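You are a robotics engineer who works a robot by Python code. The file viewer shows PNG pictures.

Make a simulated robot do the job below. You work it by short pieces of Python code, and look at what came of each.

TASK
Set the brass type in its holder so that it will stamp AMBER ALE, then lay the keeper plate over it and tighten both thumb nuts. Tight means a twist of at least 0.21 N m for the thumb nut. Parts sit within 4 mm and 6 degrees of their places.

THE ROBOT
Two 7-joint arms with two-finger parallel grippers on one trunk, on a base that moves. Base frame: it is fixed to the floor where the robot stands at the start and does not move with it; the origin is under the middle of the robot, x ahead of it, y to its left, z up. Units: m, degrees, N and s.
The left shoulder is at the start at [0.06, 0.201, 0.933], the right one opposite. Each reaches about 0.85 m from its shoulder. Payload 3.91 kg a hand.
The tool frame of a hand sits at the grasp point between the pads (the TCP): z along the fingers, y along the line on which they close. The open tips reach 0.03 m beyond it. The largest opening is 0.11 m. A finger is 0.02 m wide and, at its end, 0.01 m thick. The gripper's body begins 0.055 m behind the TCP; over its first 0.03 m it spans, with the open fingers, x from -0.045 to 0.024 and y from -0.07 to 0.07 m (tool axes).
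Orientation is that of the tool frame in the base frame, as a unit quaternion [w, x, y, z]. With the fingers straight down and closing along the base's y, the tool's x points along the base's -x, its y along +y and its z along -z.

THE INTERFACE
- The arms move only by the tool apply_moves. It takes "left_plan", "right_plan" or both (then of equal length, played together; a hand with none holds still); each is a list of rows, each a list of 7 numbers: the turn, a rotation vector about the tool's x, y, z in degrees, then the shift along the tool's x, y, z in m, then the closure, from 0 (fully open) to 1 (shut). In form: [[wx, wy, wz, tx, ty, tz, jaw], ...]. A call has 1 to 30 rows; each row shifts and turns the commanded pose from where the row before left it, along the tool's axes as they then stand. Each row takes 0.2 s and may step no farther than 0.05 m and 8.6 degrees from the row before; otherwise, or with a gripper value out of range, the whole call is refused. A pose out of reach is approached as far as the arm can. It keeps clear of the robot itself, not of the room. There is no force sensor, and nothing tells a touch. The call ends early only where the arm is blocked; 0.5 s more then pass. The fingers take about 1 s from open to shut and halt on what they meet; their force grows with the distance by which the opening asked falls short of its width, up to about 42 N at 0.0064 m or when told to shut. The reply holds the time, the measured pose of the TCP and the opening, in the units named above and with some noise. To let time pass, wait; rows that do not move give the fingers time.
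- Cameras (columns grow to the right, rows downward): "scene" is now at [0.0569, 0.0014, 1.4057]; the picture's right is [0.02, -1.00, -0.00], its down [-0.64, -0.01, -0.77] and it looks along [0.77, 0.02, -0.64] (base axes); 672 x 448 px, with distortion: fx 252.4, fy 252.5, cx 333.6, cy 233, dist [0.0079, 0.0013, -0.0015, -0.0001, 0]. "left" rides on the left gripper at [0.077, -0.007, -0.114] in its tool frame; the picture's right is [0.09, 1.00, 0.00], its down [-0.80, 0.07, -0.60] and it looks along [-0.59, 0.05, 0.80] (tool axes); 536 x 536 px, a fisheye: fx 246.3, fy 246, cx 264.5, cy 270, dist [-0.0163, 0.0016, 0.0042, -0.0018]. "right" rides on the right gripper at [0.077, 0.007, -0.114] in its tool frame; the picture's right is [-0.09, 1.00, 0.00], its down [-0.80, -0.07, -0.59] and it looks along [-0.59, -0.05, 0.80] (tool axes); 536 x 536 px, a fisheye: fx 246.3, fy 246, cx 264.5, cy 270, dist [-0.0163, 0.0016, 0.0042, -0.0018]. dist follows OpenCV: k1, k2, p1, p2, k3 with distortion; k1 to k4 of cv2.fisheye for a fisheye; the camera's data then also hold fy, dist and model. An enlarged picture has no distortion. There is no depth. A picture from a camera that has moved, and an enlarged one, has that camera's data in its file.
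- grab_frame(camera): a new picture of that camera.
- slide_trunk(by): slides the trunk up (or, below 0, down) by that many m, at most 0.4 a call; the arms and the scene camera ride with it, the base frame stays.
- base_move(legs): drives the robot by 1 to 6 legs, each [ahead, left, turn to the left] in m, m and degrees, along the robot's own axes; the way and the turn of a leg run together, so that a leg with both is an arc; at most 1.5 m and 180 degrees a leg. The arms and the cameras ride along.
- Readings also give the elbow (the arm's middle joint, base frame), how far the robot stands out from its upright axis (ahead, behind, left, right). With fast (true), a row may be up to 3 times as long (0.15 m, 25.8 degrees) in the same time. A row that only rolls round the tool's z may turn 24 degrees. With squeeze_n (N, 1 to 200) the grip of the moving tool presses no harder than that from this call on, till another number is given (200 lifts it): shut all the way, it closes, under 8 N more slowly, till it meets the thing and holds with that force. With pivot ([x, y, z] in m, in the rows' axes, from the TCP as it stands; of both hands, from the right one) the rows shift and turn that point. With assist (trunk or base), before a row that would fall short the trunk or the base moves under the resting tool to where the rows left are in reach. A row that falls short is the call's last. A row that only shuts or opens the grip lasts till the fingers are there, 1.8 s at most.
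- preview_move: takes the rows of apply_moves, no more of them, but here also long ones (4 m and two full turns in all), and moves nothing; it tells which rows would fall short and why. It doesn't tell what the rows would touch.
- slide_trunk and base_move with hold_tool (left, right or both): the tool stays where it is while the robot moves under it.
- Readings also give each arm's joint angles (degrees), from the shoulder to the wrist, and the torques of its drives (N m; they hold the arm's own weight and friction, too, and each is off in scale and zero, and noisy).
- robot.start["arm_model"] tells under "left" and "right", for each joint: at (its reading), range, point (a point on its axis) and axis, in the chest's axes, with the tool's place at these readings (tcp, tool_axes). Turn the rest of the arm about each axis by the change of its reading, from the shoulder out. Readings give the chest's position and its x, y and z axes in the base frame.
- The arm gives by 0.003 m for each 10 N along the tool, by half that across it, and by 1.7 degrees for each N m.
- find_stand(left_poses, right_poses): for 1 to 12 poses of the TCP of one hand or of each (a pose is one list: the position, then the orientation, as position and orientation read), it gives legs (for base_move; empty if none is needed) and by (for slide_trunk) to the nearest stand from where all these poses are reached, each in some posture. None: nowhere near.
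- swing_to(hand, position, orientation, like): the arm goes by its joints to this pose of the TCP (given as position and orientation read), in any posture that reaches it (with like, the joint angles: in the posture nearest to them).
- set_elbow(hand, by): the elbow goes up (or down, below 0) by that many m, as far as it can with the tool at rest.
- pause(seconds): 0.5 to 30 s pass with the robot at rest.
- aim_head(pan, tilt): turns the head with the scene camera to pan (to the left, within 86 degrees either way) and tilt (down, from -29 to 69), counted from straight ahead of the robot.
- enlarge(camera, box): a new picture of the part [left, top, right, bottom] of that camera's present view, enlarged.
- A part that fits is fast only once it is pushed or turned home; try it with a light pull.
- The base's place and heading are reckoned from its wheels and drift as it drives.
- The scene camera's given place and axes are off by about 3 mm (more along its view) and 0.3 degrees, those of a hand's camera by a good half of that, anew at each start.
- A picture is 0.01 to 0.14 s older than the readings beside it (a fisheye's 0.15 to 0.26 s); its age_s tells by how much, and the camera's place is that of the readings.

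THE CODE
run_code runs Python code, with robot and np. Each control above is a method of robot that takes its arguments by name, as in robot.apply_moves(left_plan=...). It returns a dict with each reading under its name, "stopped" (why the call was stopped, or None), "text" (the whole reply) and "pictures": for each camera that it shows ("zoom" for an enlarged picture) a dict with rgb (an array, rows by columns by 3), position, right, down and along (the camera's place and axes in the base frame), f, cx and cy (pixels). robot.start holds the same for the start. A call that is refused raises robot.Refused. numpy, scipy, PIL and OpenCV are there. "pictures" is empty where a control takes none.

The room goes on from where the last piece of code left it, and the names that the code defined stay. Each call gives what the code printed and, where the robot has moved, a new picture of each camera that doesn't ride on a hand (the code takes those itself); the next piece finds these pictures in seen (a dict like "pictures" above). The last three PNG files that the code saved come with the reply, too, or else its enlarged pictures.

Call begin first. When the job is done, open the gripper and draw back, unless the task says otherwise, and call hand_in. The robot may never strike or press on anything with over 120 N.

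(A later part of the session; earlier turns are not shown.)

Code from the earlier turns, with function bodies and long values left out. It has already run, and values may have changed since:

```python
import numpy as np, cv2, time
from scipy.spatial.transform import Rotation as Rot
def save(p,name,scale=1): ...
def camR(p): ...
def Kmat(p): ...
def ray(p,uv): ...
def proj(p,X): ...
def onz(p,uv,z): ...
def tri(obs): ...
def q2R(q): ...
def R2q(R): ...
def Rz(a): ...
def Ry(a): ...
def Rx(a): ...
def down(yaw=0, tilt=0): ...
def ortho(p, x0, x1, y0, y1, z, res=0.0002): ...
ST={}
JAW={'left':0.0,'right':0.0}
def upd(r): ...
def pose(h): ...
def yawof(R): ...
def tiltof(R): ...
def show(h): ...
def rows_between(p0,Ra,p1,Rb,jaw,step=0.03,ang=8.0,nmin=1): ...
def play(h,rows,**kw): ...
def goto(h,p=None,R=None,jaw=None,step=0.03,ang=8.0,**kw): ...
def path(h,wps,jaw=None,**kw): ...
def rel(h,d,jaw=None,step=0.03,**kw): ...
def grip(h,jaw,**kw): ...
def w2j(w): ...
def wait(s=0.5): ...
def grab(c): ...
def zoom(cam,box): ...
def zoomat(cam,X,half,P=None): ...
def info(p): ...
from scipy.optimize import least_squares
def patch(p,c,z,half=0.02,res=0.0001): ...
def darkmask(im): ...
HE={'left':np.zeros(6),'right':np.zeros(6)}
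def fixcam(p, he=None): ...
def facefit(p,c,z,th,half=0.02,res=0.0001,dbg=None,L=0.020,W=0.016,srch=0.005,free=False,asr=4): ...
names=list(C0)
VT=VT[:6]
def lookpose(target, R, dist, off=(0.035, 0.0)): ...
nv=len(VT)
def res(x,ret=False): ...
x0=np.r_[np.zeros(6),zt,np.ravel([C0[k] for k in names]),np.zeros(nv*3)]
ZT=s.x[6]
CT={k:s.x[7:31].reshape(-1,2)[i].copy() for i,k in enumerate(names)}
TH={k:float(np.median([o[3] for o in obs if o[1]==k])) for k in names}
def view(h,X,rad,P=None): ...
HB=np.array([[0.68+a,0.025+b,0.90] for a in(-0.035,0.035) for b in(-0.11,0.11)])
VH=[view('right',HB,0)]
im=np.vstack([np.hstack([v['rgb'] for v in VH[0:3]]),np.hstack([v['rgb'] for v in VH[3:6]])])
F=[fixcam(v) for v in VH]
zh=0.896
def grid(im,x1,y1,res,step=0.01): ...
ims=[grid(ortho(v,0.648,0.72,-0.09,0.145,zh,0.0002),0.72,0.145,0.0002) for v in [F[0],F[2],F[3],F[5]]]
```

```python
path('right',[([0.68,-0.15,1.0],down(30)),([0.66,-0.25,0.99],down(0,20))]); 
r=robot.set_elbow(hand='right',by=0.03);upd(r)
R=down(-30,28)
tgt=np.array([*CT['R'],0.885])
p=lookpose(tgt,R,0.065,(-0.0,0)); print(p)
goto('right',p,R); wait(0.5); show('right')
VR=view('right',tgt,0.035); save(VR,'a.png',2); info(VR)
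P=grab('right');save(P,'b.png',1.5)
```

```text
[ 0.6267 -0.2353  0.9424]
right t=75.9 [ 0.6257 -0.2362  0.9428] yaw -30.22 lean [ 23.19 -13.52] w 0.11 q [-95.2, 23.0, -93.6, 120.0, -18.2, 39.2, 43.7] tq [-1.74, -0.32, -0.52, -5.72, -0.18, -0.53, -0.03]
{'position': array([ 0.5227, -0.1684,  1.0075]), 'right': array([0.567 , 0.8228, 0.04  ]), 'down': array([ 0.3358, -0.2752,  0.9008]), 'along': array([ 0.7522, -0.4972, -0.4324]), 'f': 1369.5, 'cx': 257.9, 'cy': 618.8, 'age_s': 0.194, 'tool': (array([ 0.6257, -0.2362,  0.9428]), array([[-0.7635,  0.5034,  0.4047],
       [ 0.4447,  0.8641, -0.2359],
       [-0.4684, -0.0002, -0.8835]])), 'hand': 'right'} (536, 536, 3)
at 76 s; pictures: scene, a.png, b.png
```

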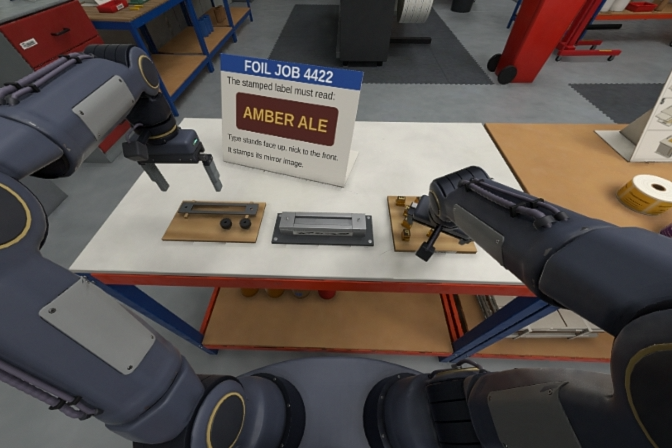

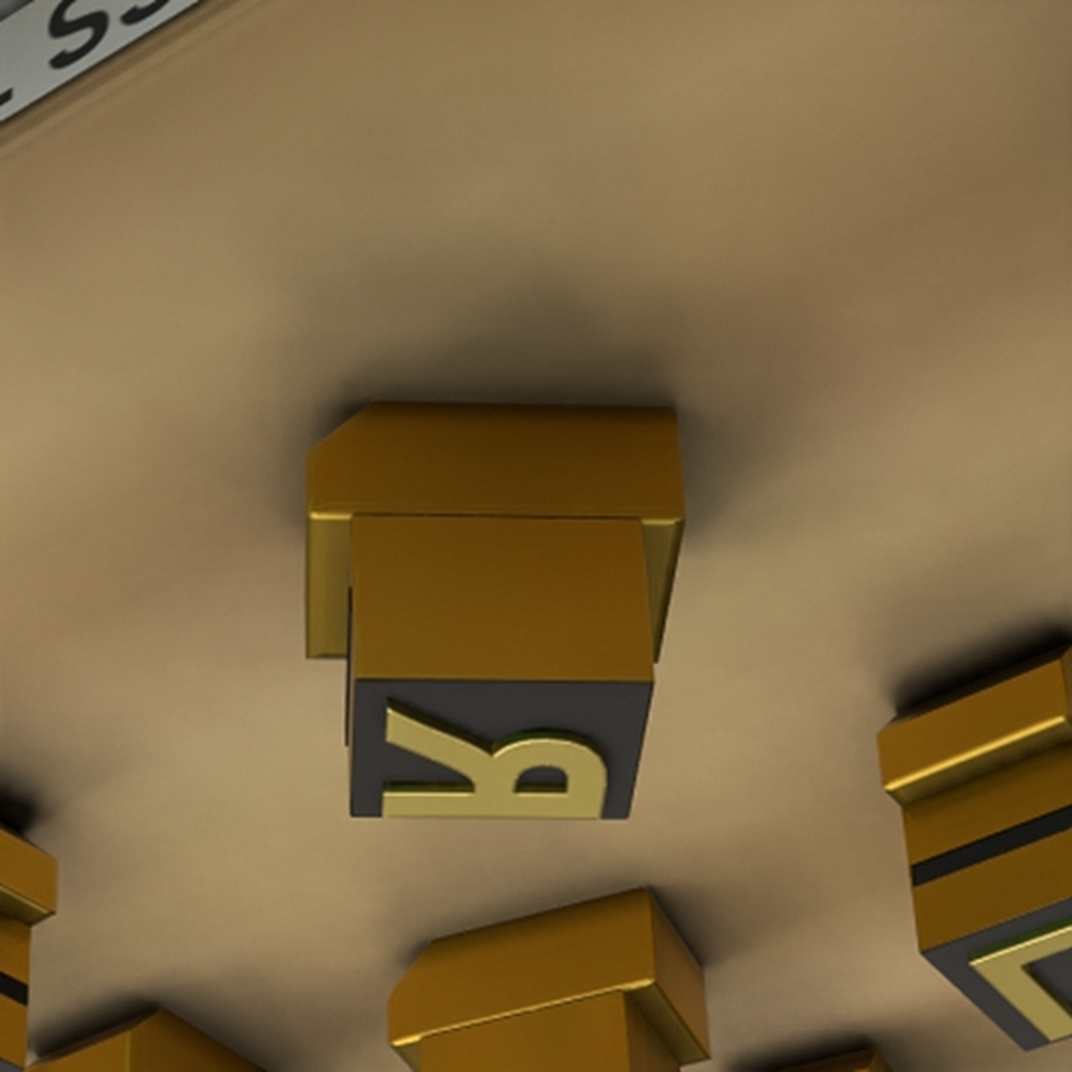

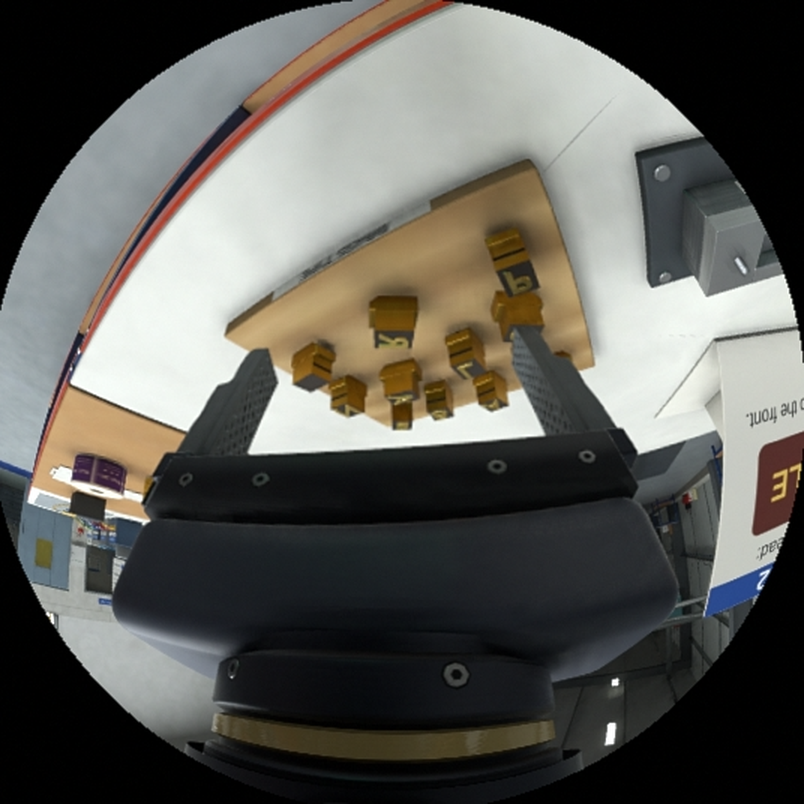

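```python
path('right',[([0.63,-0.24,0.99],down(-20,20)),([0.72,-0.25,1.0],down(0))]); show('right')
v=fixcam(VR)
top=onz(v,np.array([(356,680),(653,682),(629,819),(350,816)])/2,ZT); print(top,np.linalg.norm(top[0]-top[1]),np.linalg.norm(top[1]-top[2]),np.linalg.norm(top[2]-top[3]),np.linalg.norm(top[3]-top[0]),top.mean(0),CT['R'])
e=(top[1]-top[0]);e/=np.linalg.norm(e);n=np.cross(e,[0,0,1])
def onplane(p,uv,X0,n):
    d=ray(p,uv);o=np.array(p['position']);t=((X0-o)@n)/(d@n);return o+d*t[:,None]
Q=onplane(v,np.array([(356,680),(653,682),(352,514),(642,519),(308,516),(685,520),(372,403),(676,409),(308,455)])/2,top[0],n)
print(np.c_[(Q-(top[0]+top[1])/2)@e,Q[:,2]-ZT]*1e3)
```

```text
right t=77.7 [ 0.7188 -0.2483  0.9995] yaw 0.34 lean [-0.23 -0.12] w 0.11 q [-40.6, 31.8, -56.0, 73.8, 6.2, 83.4, -11.0] tq [-4.72, -8.55, -1.19, -5.5, -0.01, -0.2, 0.02]
[[ 0.64   -0.2533  0.8959]
 [ 0.6521 -0.2379  0.8959]
 [ 0.6645 -0.2476  0.8959]
 [ 0.6521 -0.263   0.8959]] 0.019570598221995188 0.01578558099216434 0.019827605804113146 0.015517119361923959 [ 0.6522 -0.2505  0.8959] [ 0.6532 -0.2506]
[[ -9.7853  -0.    ]
 [  9.7853   0.    ]
 [ -9.8364 -13.829 ]
 [  9.8966 -13.6808]
 [-12.8057 -13.6141]
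 [ 12.8472 -13.6362]
 [ -8.305  -23.6333]
 [ 12.8887 -23.4873]
 [-12.762  -18.9208]]
at 78 s; pictures: scene
```

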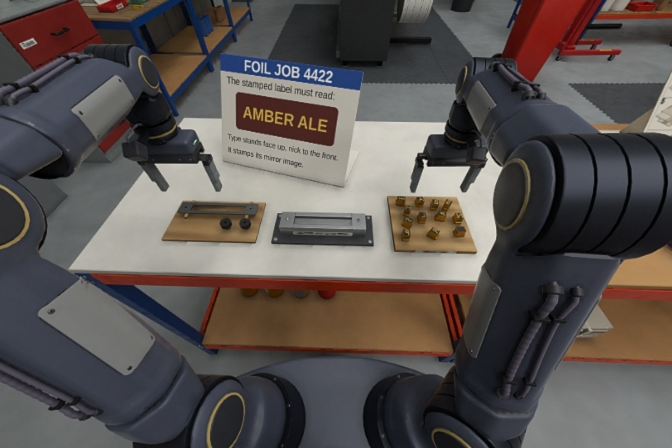

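```python
print(ST['right_elbow'])
upd(robot.swing_to(hand='right',position=[0.72,-0.25,1.02],orientation=R2q(down(0)),like=[4,22,16,74,-25,88,11])); show('right'); print(ST['right_elbow'])
def toolview(h,Xt,half):
    P=grab(h);p,R=pose(h);X=p+R@np.array(Xt)
    u,v=proj(P,X)[0]
    Z=zoom(h,[u-half,v-half,u+half,v+half]);Z['tool']=pose(h);Z['hand']=h;return Z
FA=toolview('right',[0,-0.055,0.02],45);FB=toolview('right',[0,0.055,0.02],45)
grip('right',w2j(0.03));wait(0.5);show('right');wC=ST['right_gripper_width']
FC=toolview('right',[0,0,0.015],50)
def drawpts(Z,Xw,sc=2,col=(255,0,0),im=None):
    im=cv2.resize(Z['rgb'],None,fx=sc,fy=sc,interpolation=cv2.INTER_CUBIC) if im is None else im
    for u,v in proj(Z,Xw): cv2.circle(im,(int(round((u+.5)*sc-.5)),int(round((v+.5)*sc-.5))),3,col,-1)
    return im
ims=[]
for Z,w in[(FA,0.11),(FB,0.11),(FC,wC)]:
    p,R=Z['tool'];T=np.array([[a,b*w/2,c] for a in(-0.01,0.01) for b in(-1,1) for c in(0.03,0.02,0.01,0)])
    ims.append(drawpts(fixcam(Z),p+T@R.T))
save(ims[0],'a.png');save(ims[1],'b.png');save(ims[2],'c.png')
```

```text
[0.4119, -0.1909, 1.2413]
right t=80.2 [ 0.7201 -0.2507  1.0202] yaw 0.11 lean [-0.11 -0.  ] w 0.11 q [0.1, 23.3, 11.1, 70.5, -24.1, 90.3, 10.7] tq [-4.52, -11.63, 2.07, -5.11, 0.04, -0.19, -0.06]
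[0.4108, -0.3087, 1.2232]
right t=81.8 [ 0.7203 -0.2504  1.0201] yaw 0.11 lean [-0.23 -0.11] w 0.0302 q [0.0, 23.4, 11.0, 70.4, -24.1, 90.5, 10.7] tq [-4.17, -11.54, 2.47, -5.47, 0.08, -0.09, -0.02]
at 82 s; pictures: scene, a.png, b.png, c.png
```

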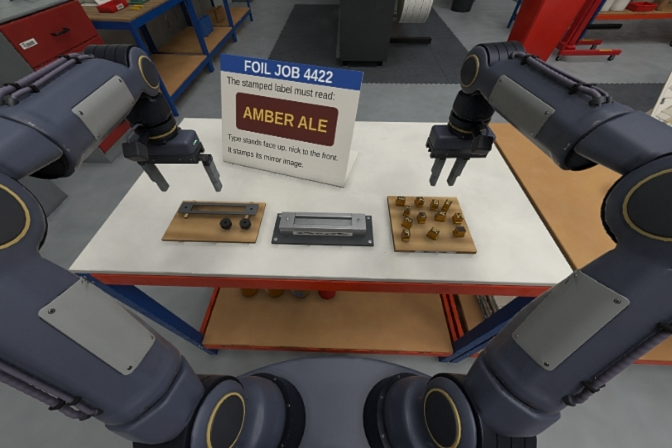

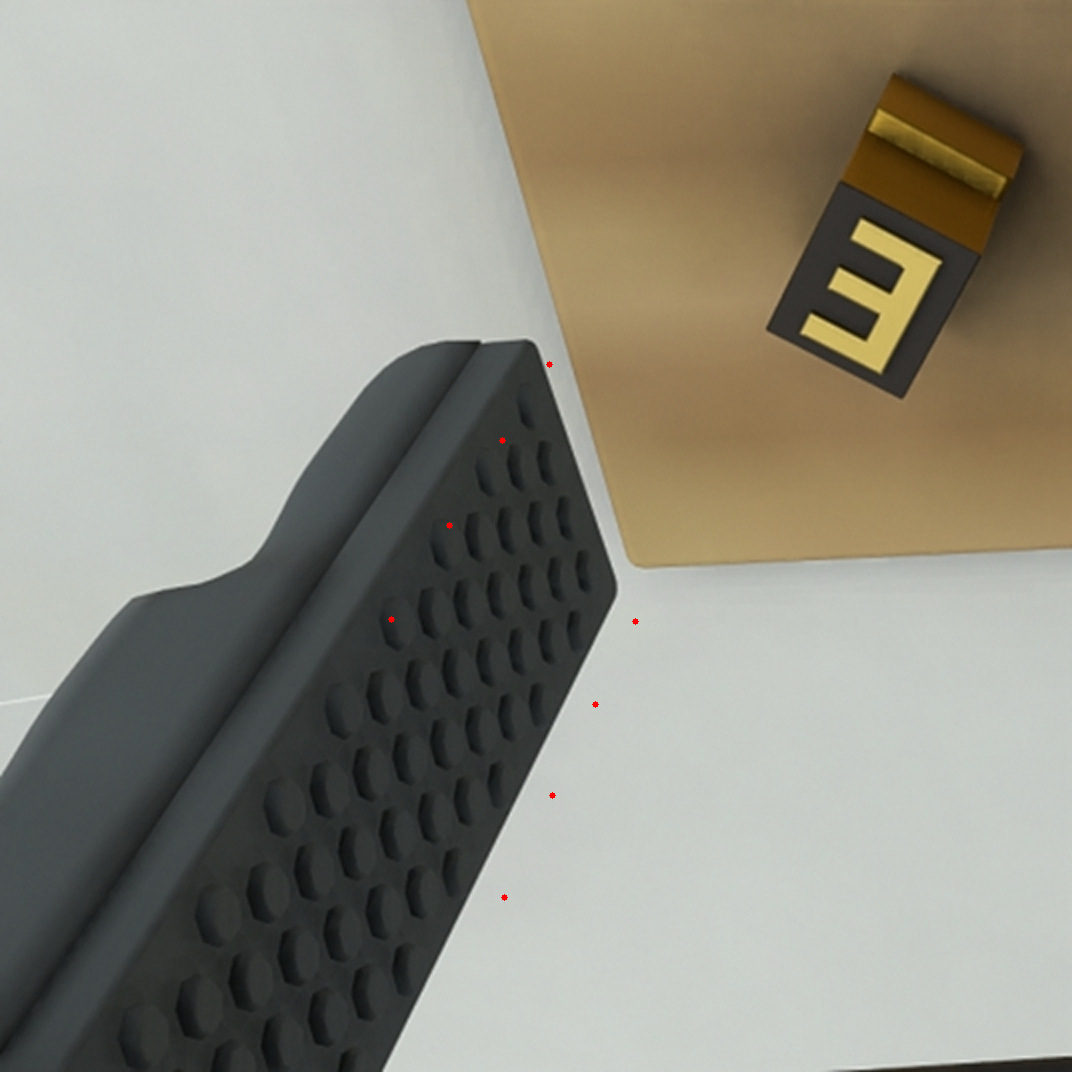

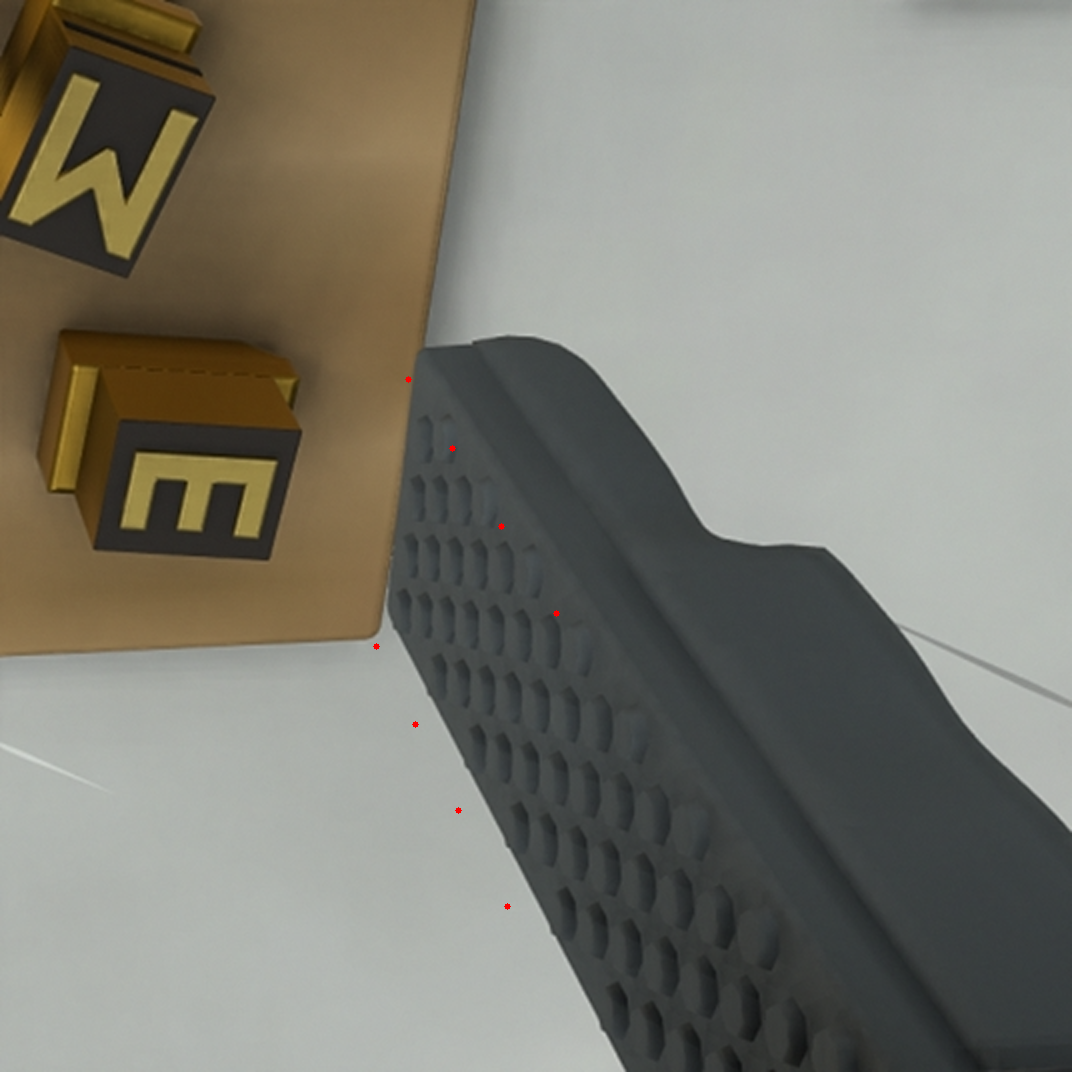

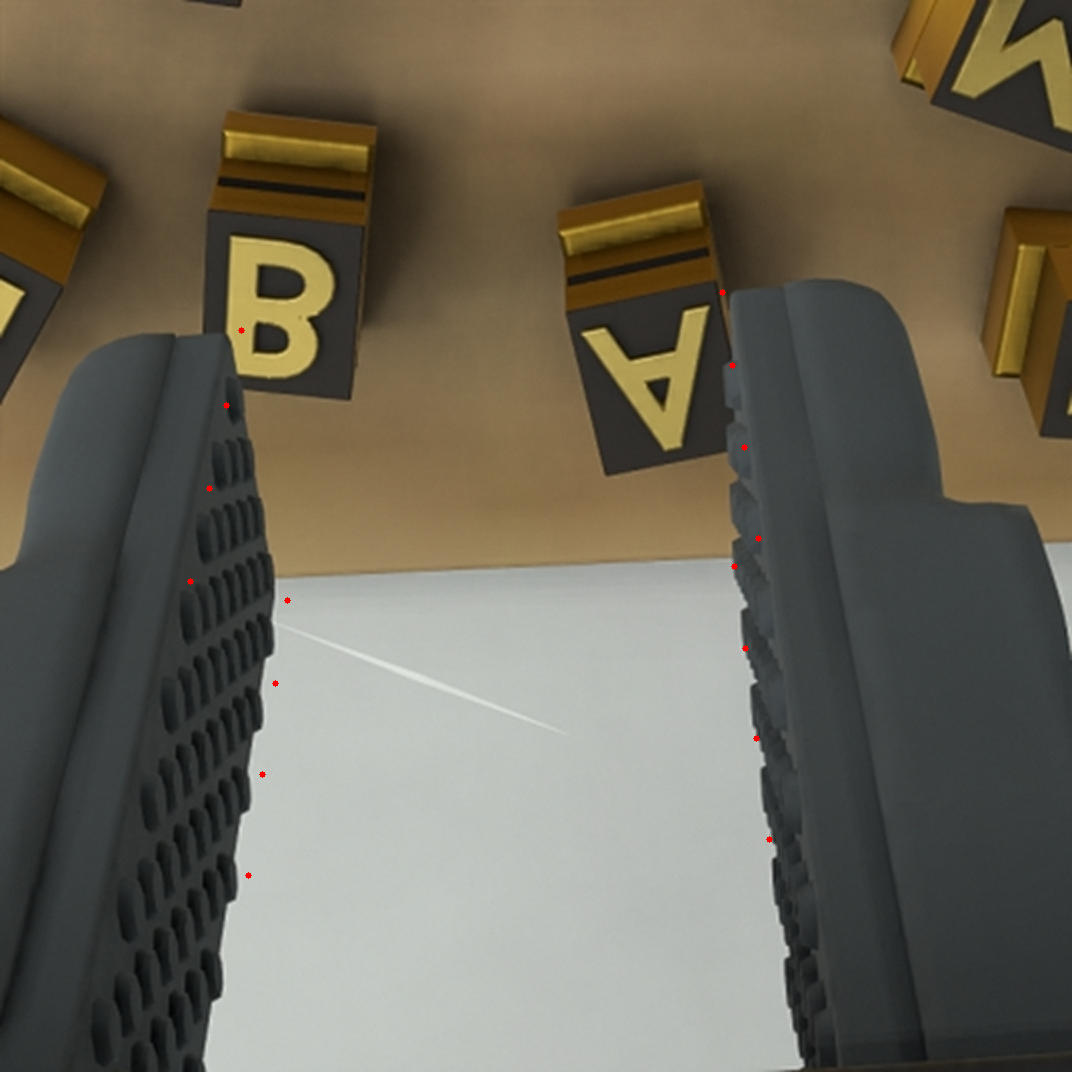

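```python
for Z in [FA,FB,FC]+VT[:3]:
    p,R=Z['tool'];print(R.T@(Z['position']-p),np.degrees(Rot.from_matrix(R.T@camR(Z)).as_rotvec()),Z['f'],Z['cx'],Z['cy'])
def rect(c,th,L,W):
    a=np.radians(th);R=np.array([[np.cos(a),-np.sin(a)],[np.sin(a),np.cos(a)]])
    return np.array([[L,W],[L,-W],[-L,-W],[-L,W]])/2@R.T+c
def dens(P,n=30): return np.vstack([np.linspace(P[i],P[(i+1)%4],n) for i in range(4)])
def pdist(A,B):
    a=dens(A);b=dens(B);d=np.linalg.norm(a[:,None]-b[None],axis=2).min()
    ins=any(cv2.pointPolygonTest((B*1e3).astype(np.float32),tuple(map(float,q*1e3)),False)>0 for q in a)
    return -1e-3 if ins else d
def clear(k,others,w=0.028,off=0.0035):
    a=np.radians(TH[k]);u=np.array([np.cos(a),np.sin(a)]);v=np.array([-u[1],u[0]])
    out=[]
    for sgn in(1,-1):
        Fg=rect(CT[k]+sgn*u*(w/2+0.0055)+v*off,TH[k],0.011,0.02)
        out.append(min((pdist(Fg,rect(CT[o],TH[o],0.020,0.016)),o) for o in others))
    return min(out)
for order,off in [(['A1','M','B','E1','R','_','A2','L','E2'],0.0035),(['E1','L','A2','_','R','E2','B','M','A1'],-0.0035)]:
    left=list(names)
    for k in order:
        left.remove(k);c=clear(k,left,off=off);print(k,round(c[0]*1e3,1),c[1],end=' | ')
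    print()
```

```text
[ 0.0792  0.0069 -0.1144] [-27.5135 -30.1609  91.4793] 1238.9 720.5 371.8
[ 0.0792  0.0069 -0.1144] [-27.5135 -30.1609  91.4793] 1206.0 -197.3 440.8
[ 0.0777  0.0063 -0.1149] [-27.7134 -30.0987  91.4522] 1259.1 265.8 397.1
[ 0.0775  0.0078 -0.1127] [-27.5181 -30.1621  91.4415] 399.9 266.6 562.0
[ 0.0774  0.0079 -0.1129] [-27.6063 -30.0564  91.5341] 508.8 264.2 447.5
[ 0.0767  0.0079 -0.116 ] [-27.5664 -30.1964  91.5214] 397.2 274.7 532.4
A1 18.0 M | M 0.4 E1 | B 5.3 A2 | E1 43.5 L | R 20.8 L | _ 19.2 N | A2 7.9 N | L 13.6 S | E2 14.7 N | 
E1 9.9 M | L 14.2 R | A2 7.4 N | _ 26.2 N | R 33.1 S | E2 2.8 B | B 25.1 A1 | M 5.5 S | A1 56.5 S |
at 82 s; pictures: none, as the robot has not moved
```

```python
def meanHE(views):
    t=np.mean([Z['tool'][1].T@(Z['position']-Z['tool'][0]) for Z in views],0)
    R=Rot.from_matrix([Z['tool'][1].T@camR(Z) for Z in views]).mean().as_matrix()
    return t,R
NOM={'right':meanHE(VT+VH)}
print(NOM['right'][0],NOM['right'][1].T)
print(np.std([Z['tool'][1].T@(Z['position']-Z['tool'][0]) for Z in VT+VH],0))
def toolcam(Z,wgt=1.0):
    t,Rc=NOM[Z['hand']];p,R=Z['tool'];q=dict(Z)
    q['position']=wgt*(p+R@t)+(1-wgt)*np.array(Z['position'])
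    M=Rot.from_matrix([R@Rc,camR(Z)]).mean(weights=[wgt+1e-9,1-wgt+1e-9]).as_matrix()
    q['right'],q['down'],q['along']=M.T;return q
VT0=VT
for wgt in(0.5,1.0):
    VT=[toolcam(v,wgt) for v in VT0]
    s=least_squares(res,x0,loss='soft_l1',f_scale=2,x_scale=1e-3)
    print(wgt,s.x[:7],np.degrees(s.x[3:6]),res(s.x)[:-6-3*nv].std(),(s.x[31:].reshape(-1,3)*1e3).std(0))
print((s.x[31:].reshape(-1,3)*1e3).round(2))
VT=VT0
```

```text
[ 0.0774  0.0069 -0.1142] [[-0.0881  0.9961  0.0001]
 [-0.8012 -0.0708 -0.5941]
 [-0.5918 -0.0524  0.8044]]
[0.0009 0.0012 0.0009]
0.5 [ 0.0021 -0.001  -0.0012  0.0008  0.0019  0.0001  0.8956] [0.0462 0.108  0.0065] 0.5888954282599953 [0.4118 0.4819 0.368 ]
1.0 [ 0.0019 -0.0009 -0.002   0.0001  0.0019 -0.0002  0.8954] [ 0.0062  0.1096 -0.0097] 0.6279745935359148 [0.678 0.804 0.571]
[[-0.01 -0.03 -0.02]
 [ 0.42  0.06 -0.85]
 [-0.    0.62  1.41]
 [-0.77 -0.23 -0.25]
 [-1.34 -1.44 -0.51]
 [ 0.13  0.8  -0.34]
 [-0.58  1.14  0.56]
 [ 0.08  0.18  0.4 ]
 [ 0.81  0.15 -0.46]
 [ 1.36  1.12 -0.69]
 [-0.02  1.07 -0.34]
 [-0.54 -1.3   0.5 ]
 [ 0.96 -0.83  0.39]
 [-0.06 -0.32  0.61]
 [ 0.38 -0.94 -0.14]
 [-0.76 -0.27  0.07]]
at 82 s; pictures: none, as the robot has not moved
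```

```python
goto('right',[0.72,-0.25,0.96],down(0));wait(0.5)
Z0=view('right',[*CT['L'],ZT],0.03); 
P=grab('right');u,v=proj(P,[*CT['L'],ZT])[0];box=[u-45,v-45,u+45,v+45]
Z0=zoom('right',box)
def shift(Z):
    q=dict(Z0);q['rgb']=Z['rgb']
    a=patch(Z0,CT['L'],ZT,0.011,0.00005).astype(np.float32).mean(2);b=patch(q,CT['L'],ZT,0.011,0.00005).astype(np.float32).mean(2)
    s,_=cv2.phaseCorrelate(a,b,cv2.createHanningWindow(a.shape[::-1],cv2.CV_32F))
    return np.array([s[1],s[0]])*0.05
cum=np.zeros(3);p00=pose('right')[0]
for d in [(0,0,0),(0,0,0),(0.5,0,0),(0.5,0,0),(1,0,0),(-0.5,0,0),(-1.5,0,0),(0,0.5,0),(0,0.5,0),(0,1,0),(0,-0.5,0),(0,-1.5,0),(0,0,0)]:
    rel('right',np.array(d)*1e-3);wait(0.5);cum+=d
    Z=zoom('right',box);print(cum,'img',shift(Z).round(2),'read',((pose('right')[0]-p00)*1e3).round(1),'cam',((Z['position']-Z0['position'])*1e3).round(1),ST['right_joint angles'])
```

```text
[0. 0. 0.] img [0.02 0.16] read [0.  0.  0.1] cam [0.  0.  0.1] [2.1, 24.3, 9.9, 79.6, -24.5, 79.7, 11.8]
[0. 0. 0.] img [0.02 0.16] read [0.  0.  0.1] cam [0.  0.  0.1] [2.1, 24.3, 9.9, 79.6, -24.5, 79.7, 11.8]
[0.5 0.  0. ] img [ 0.91 -0.74] read [ 1.2 -1.3  0.1] cam [ 1.2 -2.5 -1. ] [2.2, 24.4, 9.8, 79.4, -24.5, 79.7, 11.7]
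[1. 0. 0.] img [ 0.93 -0.62] read [ 1.2 -1.3  0. ] cam [ 1.2 -2.5 -1. ] [2.2, 24.4, 9.8, 79.4, -24.5, 79.7, 11.7]
[2. 0. 0.] img [ 1.97 -0.51] read [ 2.8 -1.7 -0.5] cam [ 3.2 -1.4  0.4] [2.2, 24.6, 9.8, 79.1, -24.5, 79.8, 11.7]
[1.5 0.  0. ] img [ 2.03 -0.63] read [ 2.8 -1.8 -0.4] cam [ 3.2 -1.4  0.5] [2.2, 24.6, 9.8, 79.1, -24.5, 79.8, 11.7]
[0. 0. 0.] img [ 0.4  -0.32] read [ 1.6 -0.3  0.3] cam [ 0.1 -0.6  0. ] [2.2, 24.3, 9.8, 79.5, -24.5, 79.7, 11.7]
[0.  0.5 0. ] img [0.48 0.83] read [ 1.3  0.6 -0.1] cam [ 0.4  0.  -0.4] [2.0, 24.4, 9.9, 79.5, -24.5, 79.7, 11.9]
[0. 1. 0.] img [0.49 0.71] read [ 1.3  0.5 -0.1] cam [ 0.4  0.  -0.4] [2.0, 24.4, 9.9, 79.5, -24.5, 79.7, 11.9]
[0. 2. 0.] img [0.16 1.86] read [1.5 1.6 0.7] cam [ 0.9  1.4 -0.6] [1.9, 24.4, 9.9, 79.6, -24.5, 79.6, 12.0]
[0.  1.5 0. ] img [0.18 1.73] read [1.5 1.5 0.7] cam [ 0.9  1.4 -0.6] [1.9, 24.4, 9.9, 79.6, -24.5, 79.6, 12.0]
[0. 0. 0.] img [ 0.27 -0.16] read [ 0.5 -0.7  0. ] cam [ 2.  -1.   0.4] [2.1, 24.3, 9.8, 79.6, -24.5, 79.7, 11.8]
[0. 0. 0.] img [ 0.3  -0.02] read [ 0.5 -0.7 -0.1] cam [ 2.  -0.9  0.3] [2.1, 24.3, 9.8, 79.6, -24.5, 79.7, 11.8]
at 95 s; pictures: scene, 184_zoom.png, 187_zoom.png, 190_zoom.png
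```

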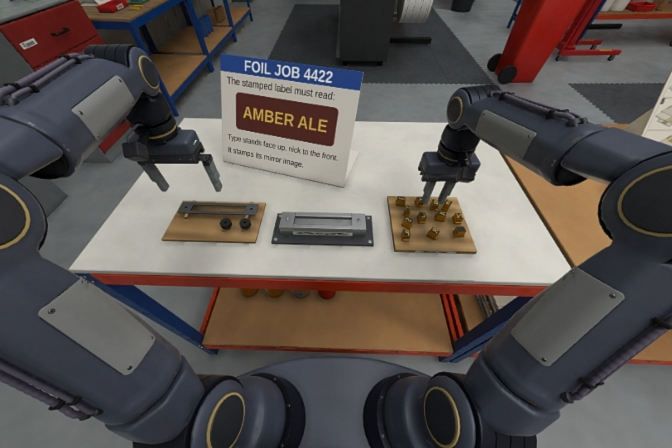

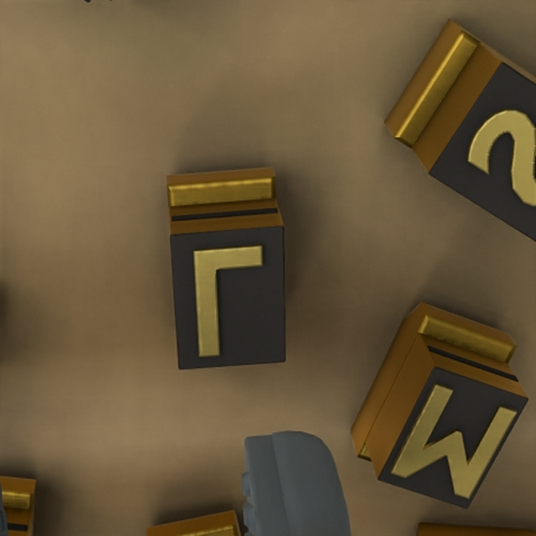

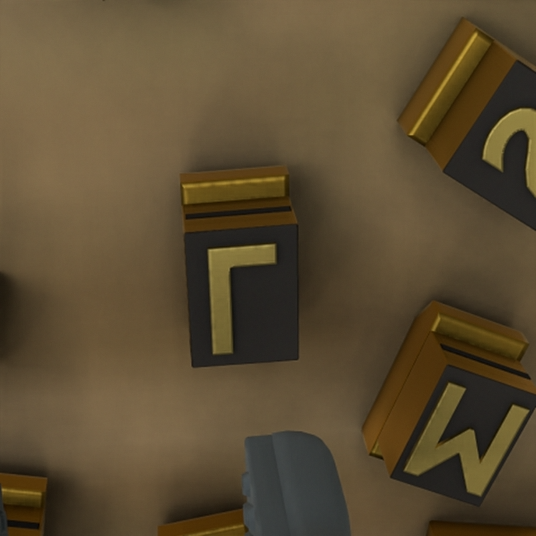

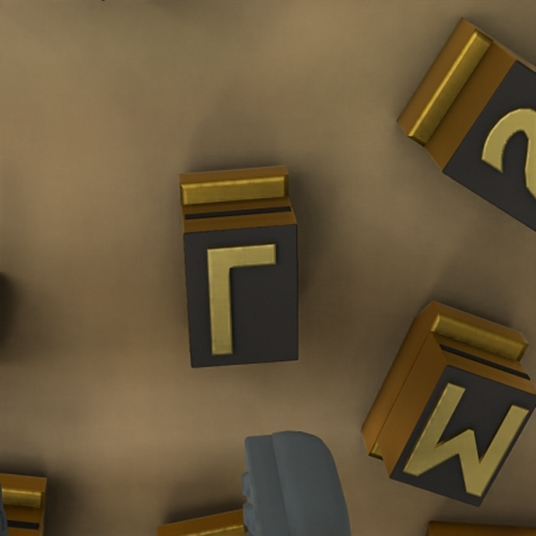

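```python
lib5 = r'''
CMD={};RES={'left':[],'right':[]}
def cpose(h): return CMD[h][0].copy(),CMD[h][1].copy()
def play(h,rows,**kw):
    r=None
    for i in range(0,len(rows),30):
        rr=rows[i:i+30]
        r=upd(robot.apply_moves(**{h+'_plan':rr},**kw))
        JAW[h]=rr[-1][6]
        p,R=cpose(h)
        for w in rr:
            p=p+R@np.array(w[3:6]);R=R@Rot.from_rotvec(np.radians(w[:3])).as_matrix()
        CMD[h]=(p,R)
        pm,Rm=pose(h);e=pm-p;er=np.degrees(Rot.from_matrix(Rm@R.T).as_rotvec())
        RES[h].append(np.r_[e*1e3,er])
        if r.get('stopped') or np.linalg.norm(e)>0.005 or np.linalg.norm(er)>2.5:
            print('!! deviation',e*1e3,er,r['text'][:400]); raise RuntimeError('deviation')
    return r
def goto(h,p=None,R=None,jaw=None,step=0.03,ang=8.0,**kw):
    p0,Ra=cpose(h)
    p=p0 if p is None else np.array(p,float); R=Ra if R is None else R
    jaw=JAW[h] if jaw is None else jaw
    return play(h,rows_between(p0,Ra,p,R,jaw,step,ang),**kw)
def path(h,wps,jaw=None,**kw):
    p0,Ra=cpose(h); rows=[]; jaw=JAW[h] if jaw is None else jaw
    for w in wps:
        p=np.array(w[0],float);R=Ra if w[1] is None else w[1]; step=w[2] if len(w)>2 else 0.03
        rows+=rows_between(p0,Ra,p,R,jaw,step); p0,Ra=p,R
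    return play(h,rows,**kw)
def rel(h,d,jaw=None,step=0.03,**kw): return goto(h,cpose(h)[0]+np.array(d,float),None,jaw,step,**kw)
def swing(h,p,R,like=None):
    kw={} if like is None else dict(like=list(like))
    r=upd(robot.swing_to(hand=h,position=[float(x) for x in p],orientation=R2q(R),**kw)); CMD[h]=(np.array(p,float),R.copy()); return r
def show(h):
    p,R=pose(h);c,Rc=cpose(h)
    print(h,'t=%.0f'%ST['time_s'],'cmd',c,'yaw %.1f'%yawof(Rc),'err mm',((p-c)*1e3).round(1),'deg',np.degrees(Rot.from_matrix(R@Rc.T).as_rotvec()).round(1),'w',ST[h+'_gripper_width'],'q',ST[h+'_joint angles'],'tq',ST[h+'_joint torques'])
def tag(Z,h):
    Z['tool']=pose(h);Z['cmd']=cpose(h);Z['hand']=h;return Z
def view(h,X,rad=0,P=None):
    P=grab(h) if P is None else P
    X=np.array(X,float)
    if X.ndim==1: pts=np.array([X+rad*np.array([np.cos(a),np.sin(a),0]) for a in np.linspace(0,2*np.pi,16,endpoint=False)])
    else: pts=X
    uv=proj(P,pts); lo=uv.min(0); hi=uv.max(0); c=(lo+hi)/2; half=max(max(hi-lo)/2,25)
    half=min(half,267); c=np.clip(c,half,536-half)
    return tag(zoom(h,[c[0]-half,c[1]-half,c[0]+half,c[1]+half]),h)
def setcam(Z,p,R):
    t,Rc=NOM[Z['hand']];q=dict(Z);q['position']=p+R@t;q['right'],q['down'],q['along']=(R@Rc).T
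    return fixcam(q)
def cmdcam(Z): return setcam(Z,*Z['cmd'])
def best(Z,w=(0.5,0.25,0.25)):
    t,Rc=NOM[Z['hand']];Rp=camR(Z)@Rc.T;pp=Z['position']-Rp@t
    L=[Z.get('cmd',Z['tool']),Z['tool'],(pp,Rp)]
    p=sum(a*l[0] for a,l in zip(w,L));R=Rot.from_matrix([l[1] for l in L]).mean(weights=w).as_matrix()
    return setcam(Z,p,R)
'''
open('lib5.py','w').write(lib5); exec(lib5)
VT=[toolcam(v,0.5) for v in VT0]
s=least_squares(res,x0,loss='soft_l1',f_scale=2,x_scale=1e-3);VT=VT0
HE['right']=s.x[:6].copy(); ZT=s.x[6]; CT={k:s.x[7:31].reshape(-1,2)[i].copy() for i,k in enumerate(names)}
rel_=None
swing('right',[0.70,-0.22,1.0],down(0),like=[2,22,14,76,-25,86,11]);show('right')
VH2=[]
goto('right',[0.684,-0.05,0.98],down(88));show('right')
for y in [-0.04,0.0,0.04,0.08]:
    goto('right',[0.684,y,0.965],down(88));wait(0.5);show('right')
    VH2.append(view('right',[0.684,y-0.03,0.897],0.05))
save(np.vstack([np.hstack([v['rgb'] for v in VH2[:2]]),np.hstack([v['rgb'] for v in VH2[2:]])]),'a.png')
```

```text
right t=96 cmd [ 0.7  -0.22  1.  ] yaw 0.0 err mm [ 0.  -0.9  0.5] deg [ 0.  -0.2  0. ] w 0.0302 q [-2.4, 20.9, 11.2, 79.4, -23.8, 85.0, 15.9] tq [-3.46, -10.23, 2.64, -5.65, 0.17, -0.02, -0.05]
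right t=99 cmd [ 0.684 -0.05   0.98 ] yaw 88.0 err mm [-0.5  0.9 -0.6] deg [ 0.1  0.1 -0.1] w 0.0302 q [-10.1, 33.3, 30.4, 79.3, -31.9, 85.6, -43.5] tq [-4.77, -11.75, 3.54, -5.41, -0.01, -0.02, -0.03]
right t=100 cmd [ 0.684 -0.04   0.965] yaw 88.0 err mm [ 0.3 -0.1 -0.8] deg [ 0.1  0.1 -0.1] w 0.0302 q [-10.9, 34.9, 30.0, 80.4, -32.4, 83.4, -42.0] tq [-4.41, -12.24, 3.52, -4.92, 0.08, -0.09, -0.04]
right t=101 cmd [ 0.684 -0.     0.965] yaw 88.0 err mm [-0.2  1.  -0.2] deg [ 0.1  0.1 -0.1] w 0.0302 q [-15.9, 38.9, 29.8, 76.6, -33.0, 84.5, -38.1] tq [-4.4, -13.17, 3.56, -4.75, 0.06, -0.13, -0.02]
right t=102 cmd [0.684 0.04  0.965] yaw 88.0 err mm [-0.5  1.1  0.1] deg [ 0.1  0.1 -0.1] w 0.0302 q [-20.9, 43.3, 29.3, 71.6, -33.5, 86.0, -35.0] tq [-4.64, -13.82, 3.47, -4.72, 0.06, -0.12, -0.02]
right t=104 cmd [0.684 0.08  0.965] yaw 88.0 err mm [-0.4  1.  -0.7] deg [ 0.1  0.1 -0.1] w 0.0302 q [-25.8, 48.1, 28.7, 65.5, -34.0, 87.8, -32.7] tq [-4.77, -14.64, 3.44, -4.87, 0.06, -0.09, -0.01]
at 104 s; pictures: scene, a.png
```

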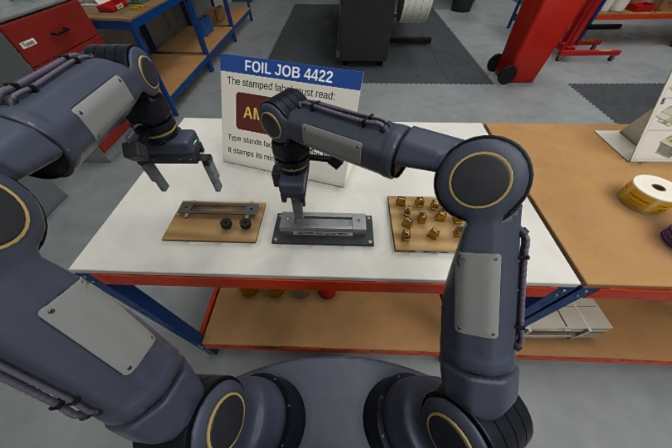

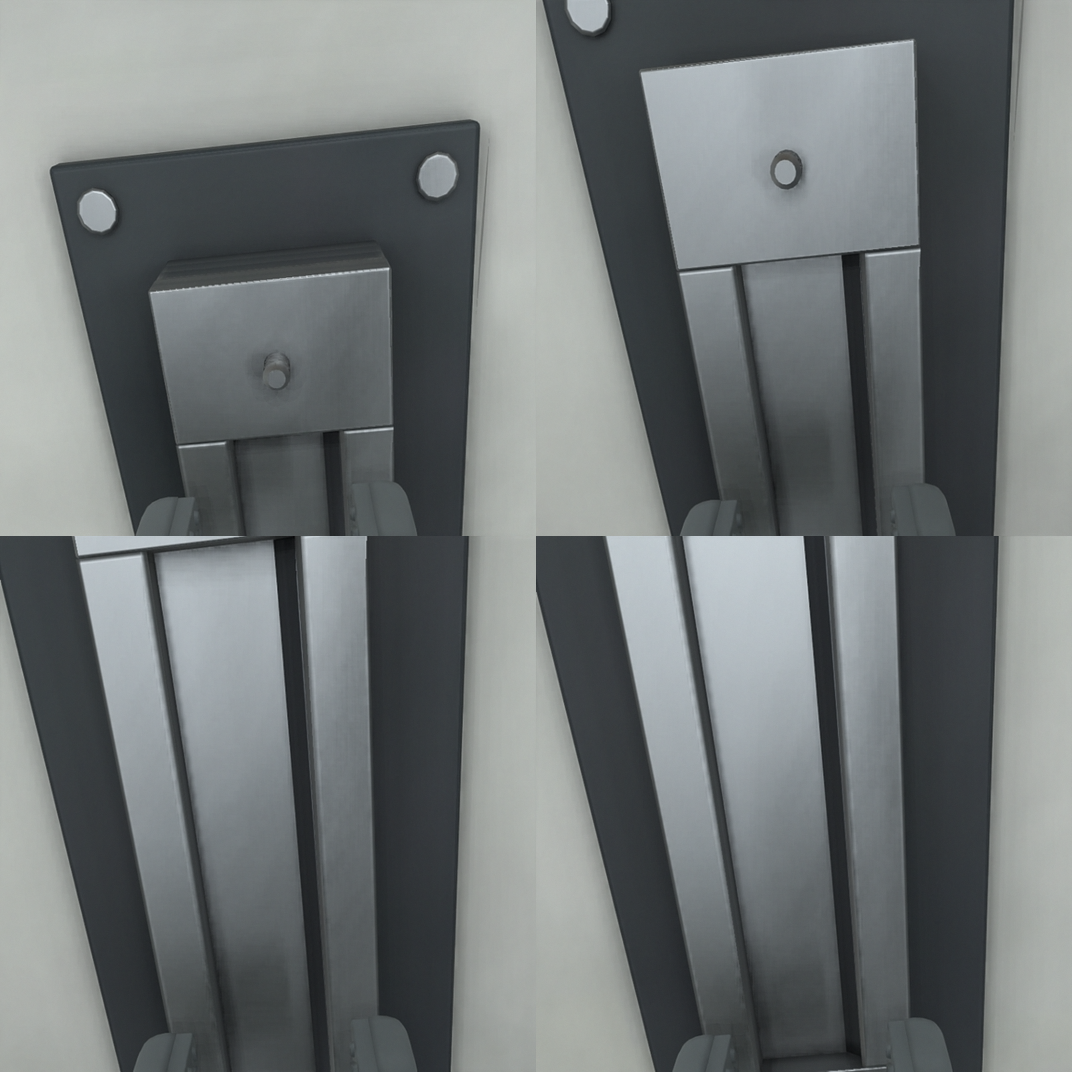

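```python
lib6 = r'''
def h2w(u,v,z=None):
    u,v=np.broadcast_arrays(np.asarray(u,float),np.asarray(v,float))
    a=np.radians(HOL['th']);c,s=np.cos(a),np.sin(a)
    z=HOL['z'] if z is None else z
    return np.stack([HOL['c'][0]+c*u-s*v,HOL['c'][1]+s*u+c*v,z+0*u],-1)
def w2h(X):
    a=np.radians(HOL['th']);c,s=np.cos(a),np.sin(a);X=np.array(X,float);d=X[...,:2]-HOL['c']
    return np.stack([c*d[...,0]+s*d[...,1],-s*d[...,0]+c*d[...,1]],-1)
def hortho(p,u0,u1,v0,v1,z=None,res=0.0001,ticks=True):
    V,U=np.meshgrid(np.arange(v1,v0+1e-9,-res),np.arange(u1,u0+1e-9,-res))
    uv=proj(p,h2w(U,V,z).reshape(-1,3)).reshape(U.shape+(2,)).astype(np.float32)
    im=cv2.remap(p['rgb'],uv[...,0],uv[...,1],cv2.INTER_CUBIC)
    return grid(im,u1,v1,res,0.005 if res<0.00015 else 0.01) if ticks else im
def prof_u(p,v0,v1,z=None,lim=0.035):
    im=hortho(p,-lim,lim,v0,v1,z,0.00005,False).astype(np.float32).mean(2).mean(1)
    return lim-np.arange(len(im))*0.00005,im
def prof_v(p,u0,u1,v0,v1,z=None):
    im=hortho(p,u0,u1,v0,v1,z,0.00005,False).astype(np.float32).mean(2).mean(0)
    return v1-np.arange(len(im))*0.00005,im
def edges(x,f,thr=0.8):
    from scipy.ndimage import gaussian_filter1d
    from scipy.signal import find_peaks
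    g=gaussian_filter1d(f,2,order=1);pk,_=find_peaks(np.abs(g),height=thr,distance=4)
    return [(round(x[i]*1e3,2),round(float(g[i]),1)) for i in pk]
'''
open('lib6.py','w').write(lib6); exec(lib6)
HOL=dict(c=np.array([0.6836,0.0268]),th=-1.72,z=0.897)
for Z,vs in zip(VH2,[[-0.10,-0.08,-0.068],[-0.10,-0.08,-0.06,-0.03],[-0.06,-0.03,0.01],[-0.01,0.02,0.05]]):
    c=cmdcam(Z);print('view',Z['cmd'][0])
    for v in vs: print('  v',v,[(float(a),b) for a,b in edges(*prof_u(c,v-0.003,v+0.003))])
    print('  along rail',[(float(a),b) for a,b in edges(*prof_v(c,0.017,0.023,-0.115,0.08))])
    print('  along mid',[(float(a),b) for a,b in edges(*prof_v(c,0.005,0.009,-0.115,0.08))])
```

```text
view [ 0.684 -0.04   0.965]
  v -0.1 [(27.0, 6.2), (26.8, 6.3), (26.25, -1.0), (-24.65, 2.7), (-25.0, -5.6), (-25.55, -5.9)]
  v -0.08 [(27.2, 6.9), (26.6, 1.6), (26.2, -1.0), (-24.65, 1.7), (-25.35, -5.4)]
  v -0.068 [(27.3, 4.7), (26.7, 2.3), (26.15, -1.4), (15.05, -1.3), (14.25, -1.3), (13.65, -1.1), (13.0, 1.4), (-7.6, -1.2), (-8.45, -3.3), (-12.55, 3.0), (-14.15, 1.2), (-24.65, 1.0), (-25.35, -4.9)]
  along rail [(-47.2, 6.9), (-72.05, 11.2), (-72.7, -14.2), (-73.25, 5.3), (-107.55, 4.7), (-107.95, -13.9), (-110.1, -1.1), (-110.4, -1.3), (-111.5, 1.0), (-113.25, -0.8), (-113.75, 1.1)]
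  along mid [(-46.0, 11.1), (-72.55, -1.3), (-73.15, 3.6), (-107.55, 4.8), (-108.0, -13.5), (-110.35, -1.2), (-111.4, 0.9), (-113.3, -1.1), (-113.75, 0.9)]
view [ 0.684 -0.     0.965]
  v -0.1 [(27.55, 12.8), (27.1, -0.9), (-23.8, 1.9), (-24.2, -11.6), (-24.7, -4.7)]
  v -0.08 [(27.95, 5.6), (27.45, 9.0), (27.05, -1.0), (-23.75, 1.2), (-24.3, -8.2)]
  v -0.06 [(28.05, 2.6), (27.5, 6.8), (26.95, -1.0), (16.5, -1.7), (15.85, -4.3), (14.4, -1.6), (13.9, 3.7), (13.15, 1.7), (-7.75, -9.9), (-11.45, 3.3), (-12.7, 2.5), (-13.3, 2.5), (-23.65, 2.1), (-24.15, -7.0)]
  v -0.03 [(28.15, 3.8), (27.55, 2.0), (27.0, -1.2), (15.85, -1.3), (14.15, -1.3), (13.6, 1.5), (-6.85, -0.8), (-7.75, -3.8), (-11.6, 3.0), (-12.4, 1.2), (-13.25, 0.9), (-23.5, 1.2), (-24.05, -3.8), (-24.5, -3.3)]
  along rail [(-8.1, 6.4), (-72.75, 8.1), (-73.3, -13.7), (-74.05, 13.4), (-108.05, 1.0), (-108.45, -12.9), (-108.9, -4.9)]
  along mid [(-6.9, 10.5), (-7.4, -0.9), (-73.65, -9.0), (-74.05, 13.0), (-74.45, -1.1), (-108.15, 1.7), (-108.45, -12.6), (-108.8, -8.8)]
view [0.684 0.04  0.965]
  v -0.06 [(27.75, 13.0), (16.7, -3.3), (16.15, -7.5), (15.4, -1.6), (14.55, -2.1), (14.1, 11.3), (13.35, 2.9), (-7.55, -18.3), (-8.0, 1.4), (-11.15, 8.5), (-11.5, -4.4), (-11.8, 0.9), (-12.45, 7.8), (-13.0, 3.7), (-13.55, -0.9), (-23.45, 1.0), (-23.85, -10.0)]
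  v -0.03 [(28.35, 2.1), (27.8, 9.2), (17.3, 1.3), (16.2, -5.8), (14.6, -1.6), (14.15, 4.7), (13.4, 2.5), (-7.5, -10.3), (-11.1, 5.8), (-11.5, -1.7), (-12.15, 3.8), (-12.85, 2.5), (-13.45, -1.1), (-23.8, -6.8)]
  v 0.01 [(28.45, 4.1), (27.85, 2.7), (27.35, -1.2), (16.15, -1.1), (14.65, -1.3), (13.9, 1.1), (-7.4, -4.6), (-11.15, 3.4), (-11.95, 1.1), (-12.85, 1.3), (-23.7, -2.8), (-24.1, -3.1)]
  along rail [(32.3, 6.0), (-72.9, 2.4), (-73.3, -14.7), (-74.2, 20.6), (-76.35, -17.5)]
  along mid [(33.45, 9.4), (-71.05, -0.9), (-72.05, -1.8), (-72.7, -2.4), (-73.3, -9.4), (-73.6, 1.3), (-74.2, 21.0), (-75.1, -24.4)]
view [0.684 0.08  0.965]
  v -0.01 [(28.35, 2.3), (27.75, 11.8), (17.2, 1.0), (16.75, -3.0), (16.15, -7.3), (14.5, -2.0), (14.05, 10.8), (13.3, 2.8), (-7.2, 1.0), (-7.65, -17.0), (-8.05, 1.3), (-11.25, 7.1), (-11.6, -2.7), (-12.2, 4.5), (-12.9, 3.9), (-23.35, 1.3), (-23.9, -8.8)]
  v 0.02 [(28.4, 2.9), (27.8, 7.3), (17.3, 1.3), (16.2, -6.4), (14.6, -1.8), (14.15, 5.8), (13.4, 1.5), (-6.75, -0.8), (-7.55, -7.9), (-11.2, 4.4), (-12.1, 2.4), (-12.85, 2.4), (-13.5, -0.9), (-23.3, 1.6), (-23.8, -5.7)]
  v 0.05 [(28.45, 3.9), (27.85, 2.5), (27.35, -1.2), (16.4, -1.5), (14.65, -1.3), (14.1, 1.0), (-7.5, -4.7), (-11.25, 4.1), (-12.0, 1.3), (-12.4, -1.5), (-12.85, 1.7), (-23.8, -3.5)]
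  along rail [(71.8, 5.9), (-37.55, -18.0)]
  along mid [(72.95, 7.1), (68.45, 1.7), (-36.3, -25.9)]
at 104 s; pictures: none, as the robot has not moved
```

```python
HOL['c']=h2w(0.0019,0)[:2]
lib7 = r'''
OFF=0.0035; YAW={'right':88.0}
def yawpath(h,p1,yaw1,step=0.04):
    p0,_=cpose(h);y0=YAW[h];n=max(1,int(np.ceil(abs(yaw1-y0)/80)))
    wps=[(p0+(np.array(p1)-p0)*(i+1)/n,down(y0+(yaw1-y0)*(i+1)/n),step) for i in range(n)]
    r=path(h,wps);YAW[h]=yaw1;return r
def pickyaw(k):
    y=TH[k]+90
    return y-360 if y>185 else y
def hover(k,wopen=0.029):
    yaw=pickyaw(k);R=down(yaw);p=np.array([*CT[k],ZT+0.05])+R[:,0]*OFF
    JAW['right']=w2j(wopen)
    yawpath('right',p+[0,0,0.03],yaw);goto('right',p,None,step=0.015);wait(0.5)
    Z=view('right',[*CT[k],ZT],0.028);dbg=[]
    f=facefit(cmdcam(Z),CT[k],ZT,TH[k],free=True,asr=0,srch=0.003,dbg=dbg)
    show('right');print(k,'seen off by',((f[0]-CT[k])*1e3).round(2),'angle',round(f[1]-TH[k],2),'score',round(f[2],1),'size',f[3])
    return Z,f,dbg[0]
'''
open('lib7.py','w').write(lib7); exec(lib7)
rel('right',[0,0,0.02])
Z,f,d=hover('E1');save(Z,'a.png',1.5);save(d,'b.png')
```

```text
right t=109 cmd [ 0.7635 -0.1867  0.9456] yaw -8.8 err mm [ 0.2  0.7 -1. ] deg [-0.1  0.1  0.4] w 0.0292 q [-6.7, 34.4, 6.4, 70.5, -23.5, 80.5, 25.5] tq [-4.99, -13.44, 2.38, -5.29, 0.08, -0.08, -0.05]
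E1 seen off by [ 0.81 -0.37] angle -0.35 score 42.2 size [19.9596 15.7709]
at 109 s; pictures: scene, a.png, b.png
```

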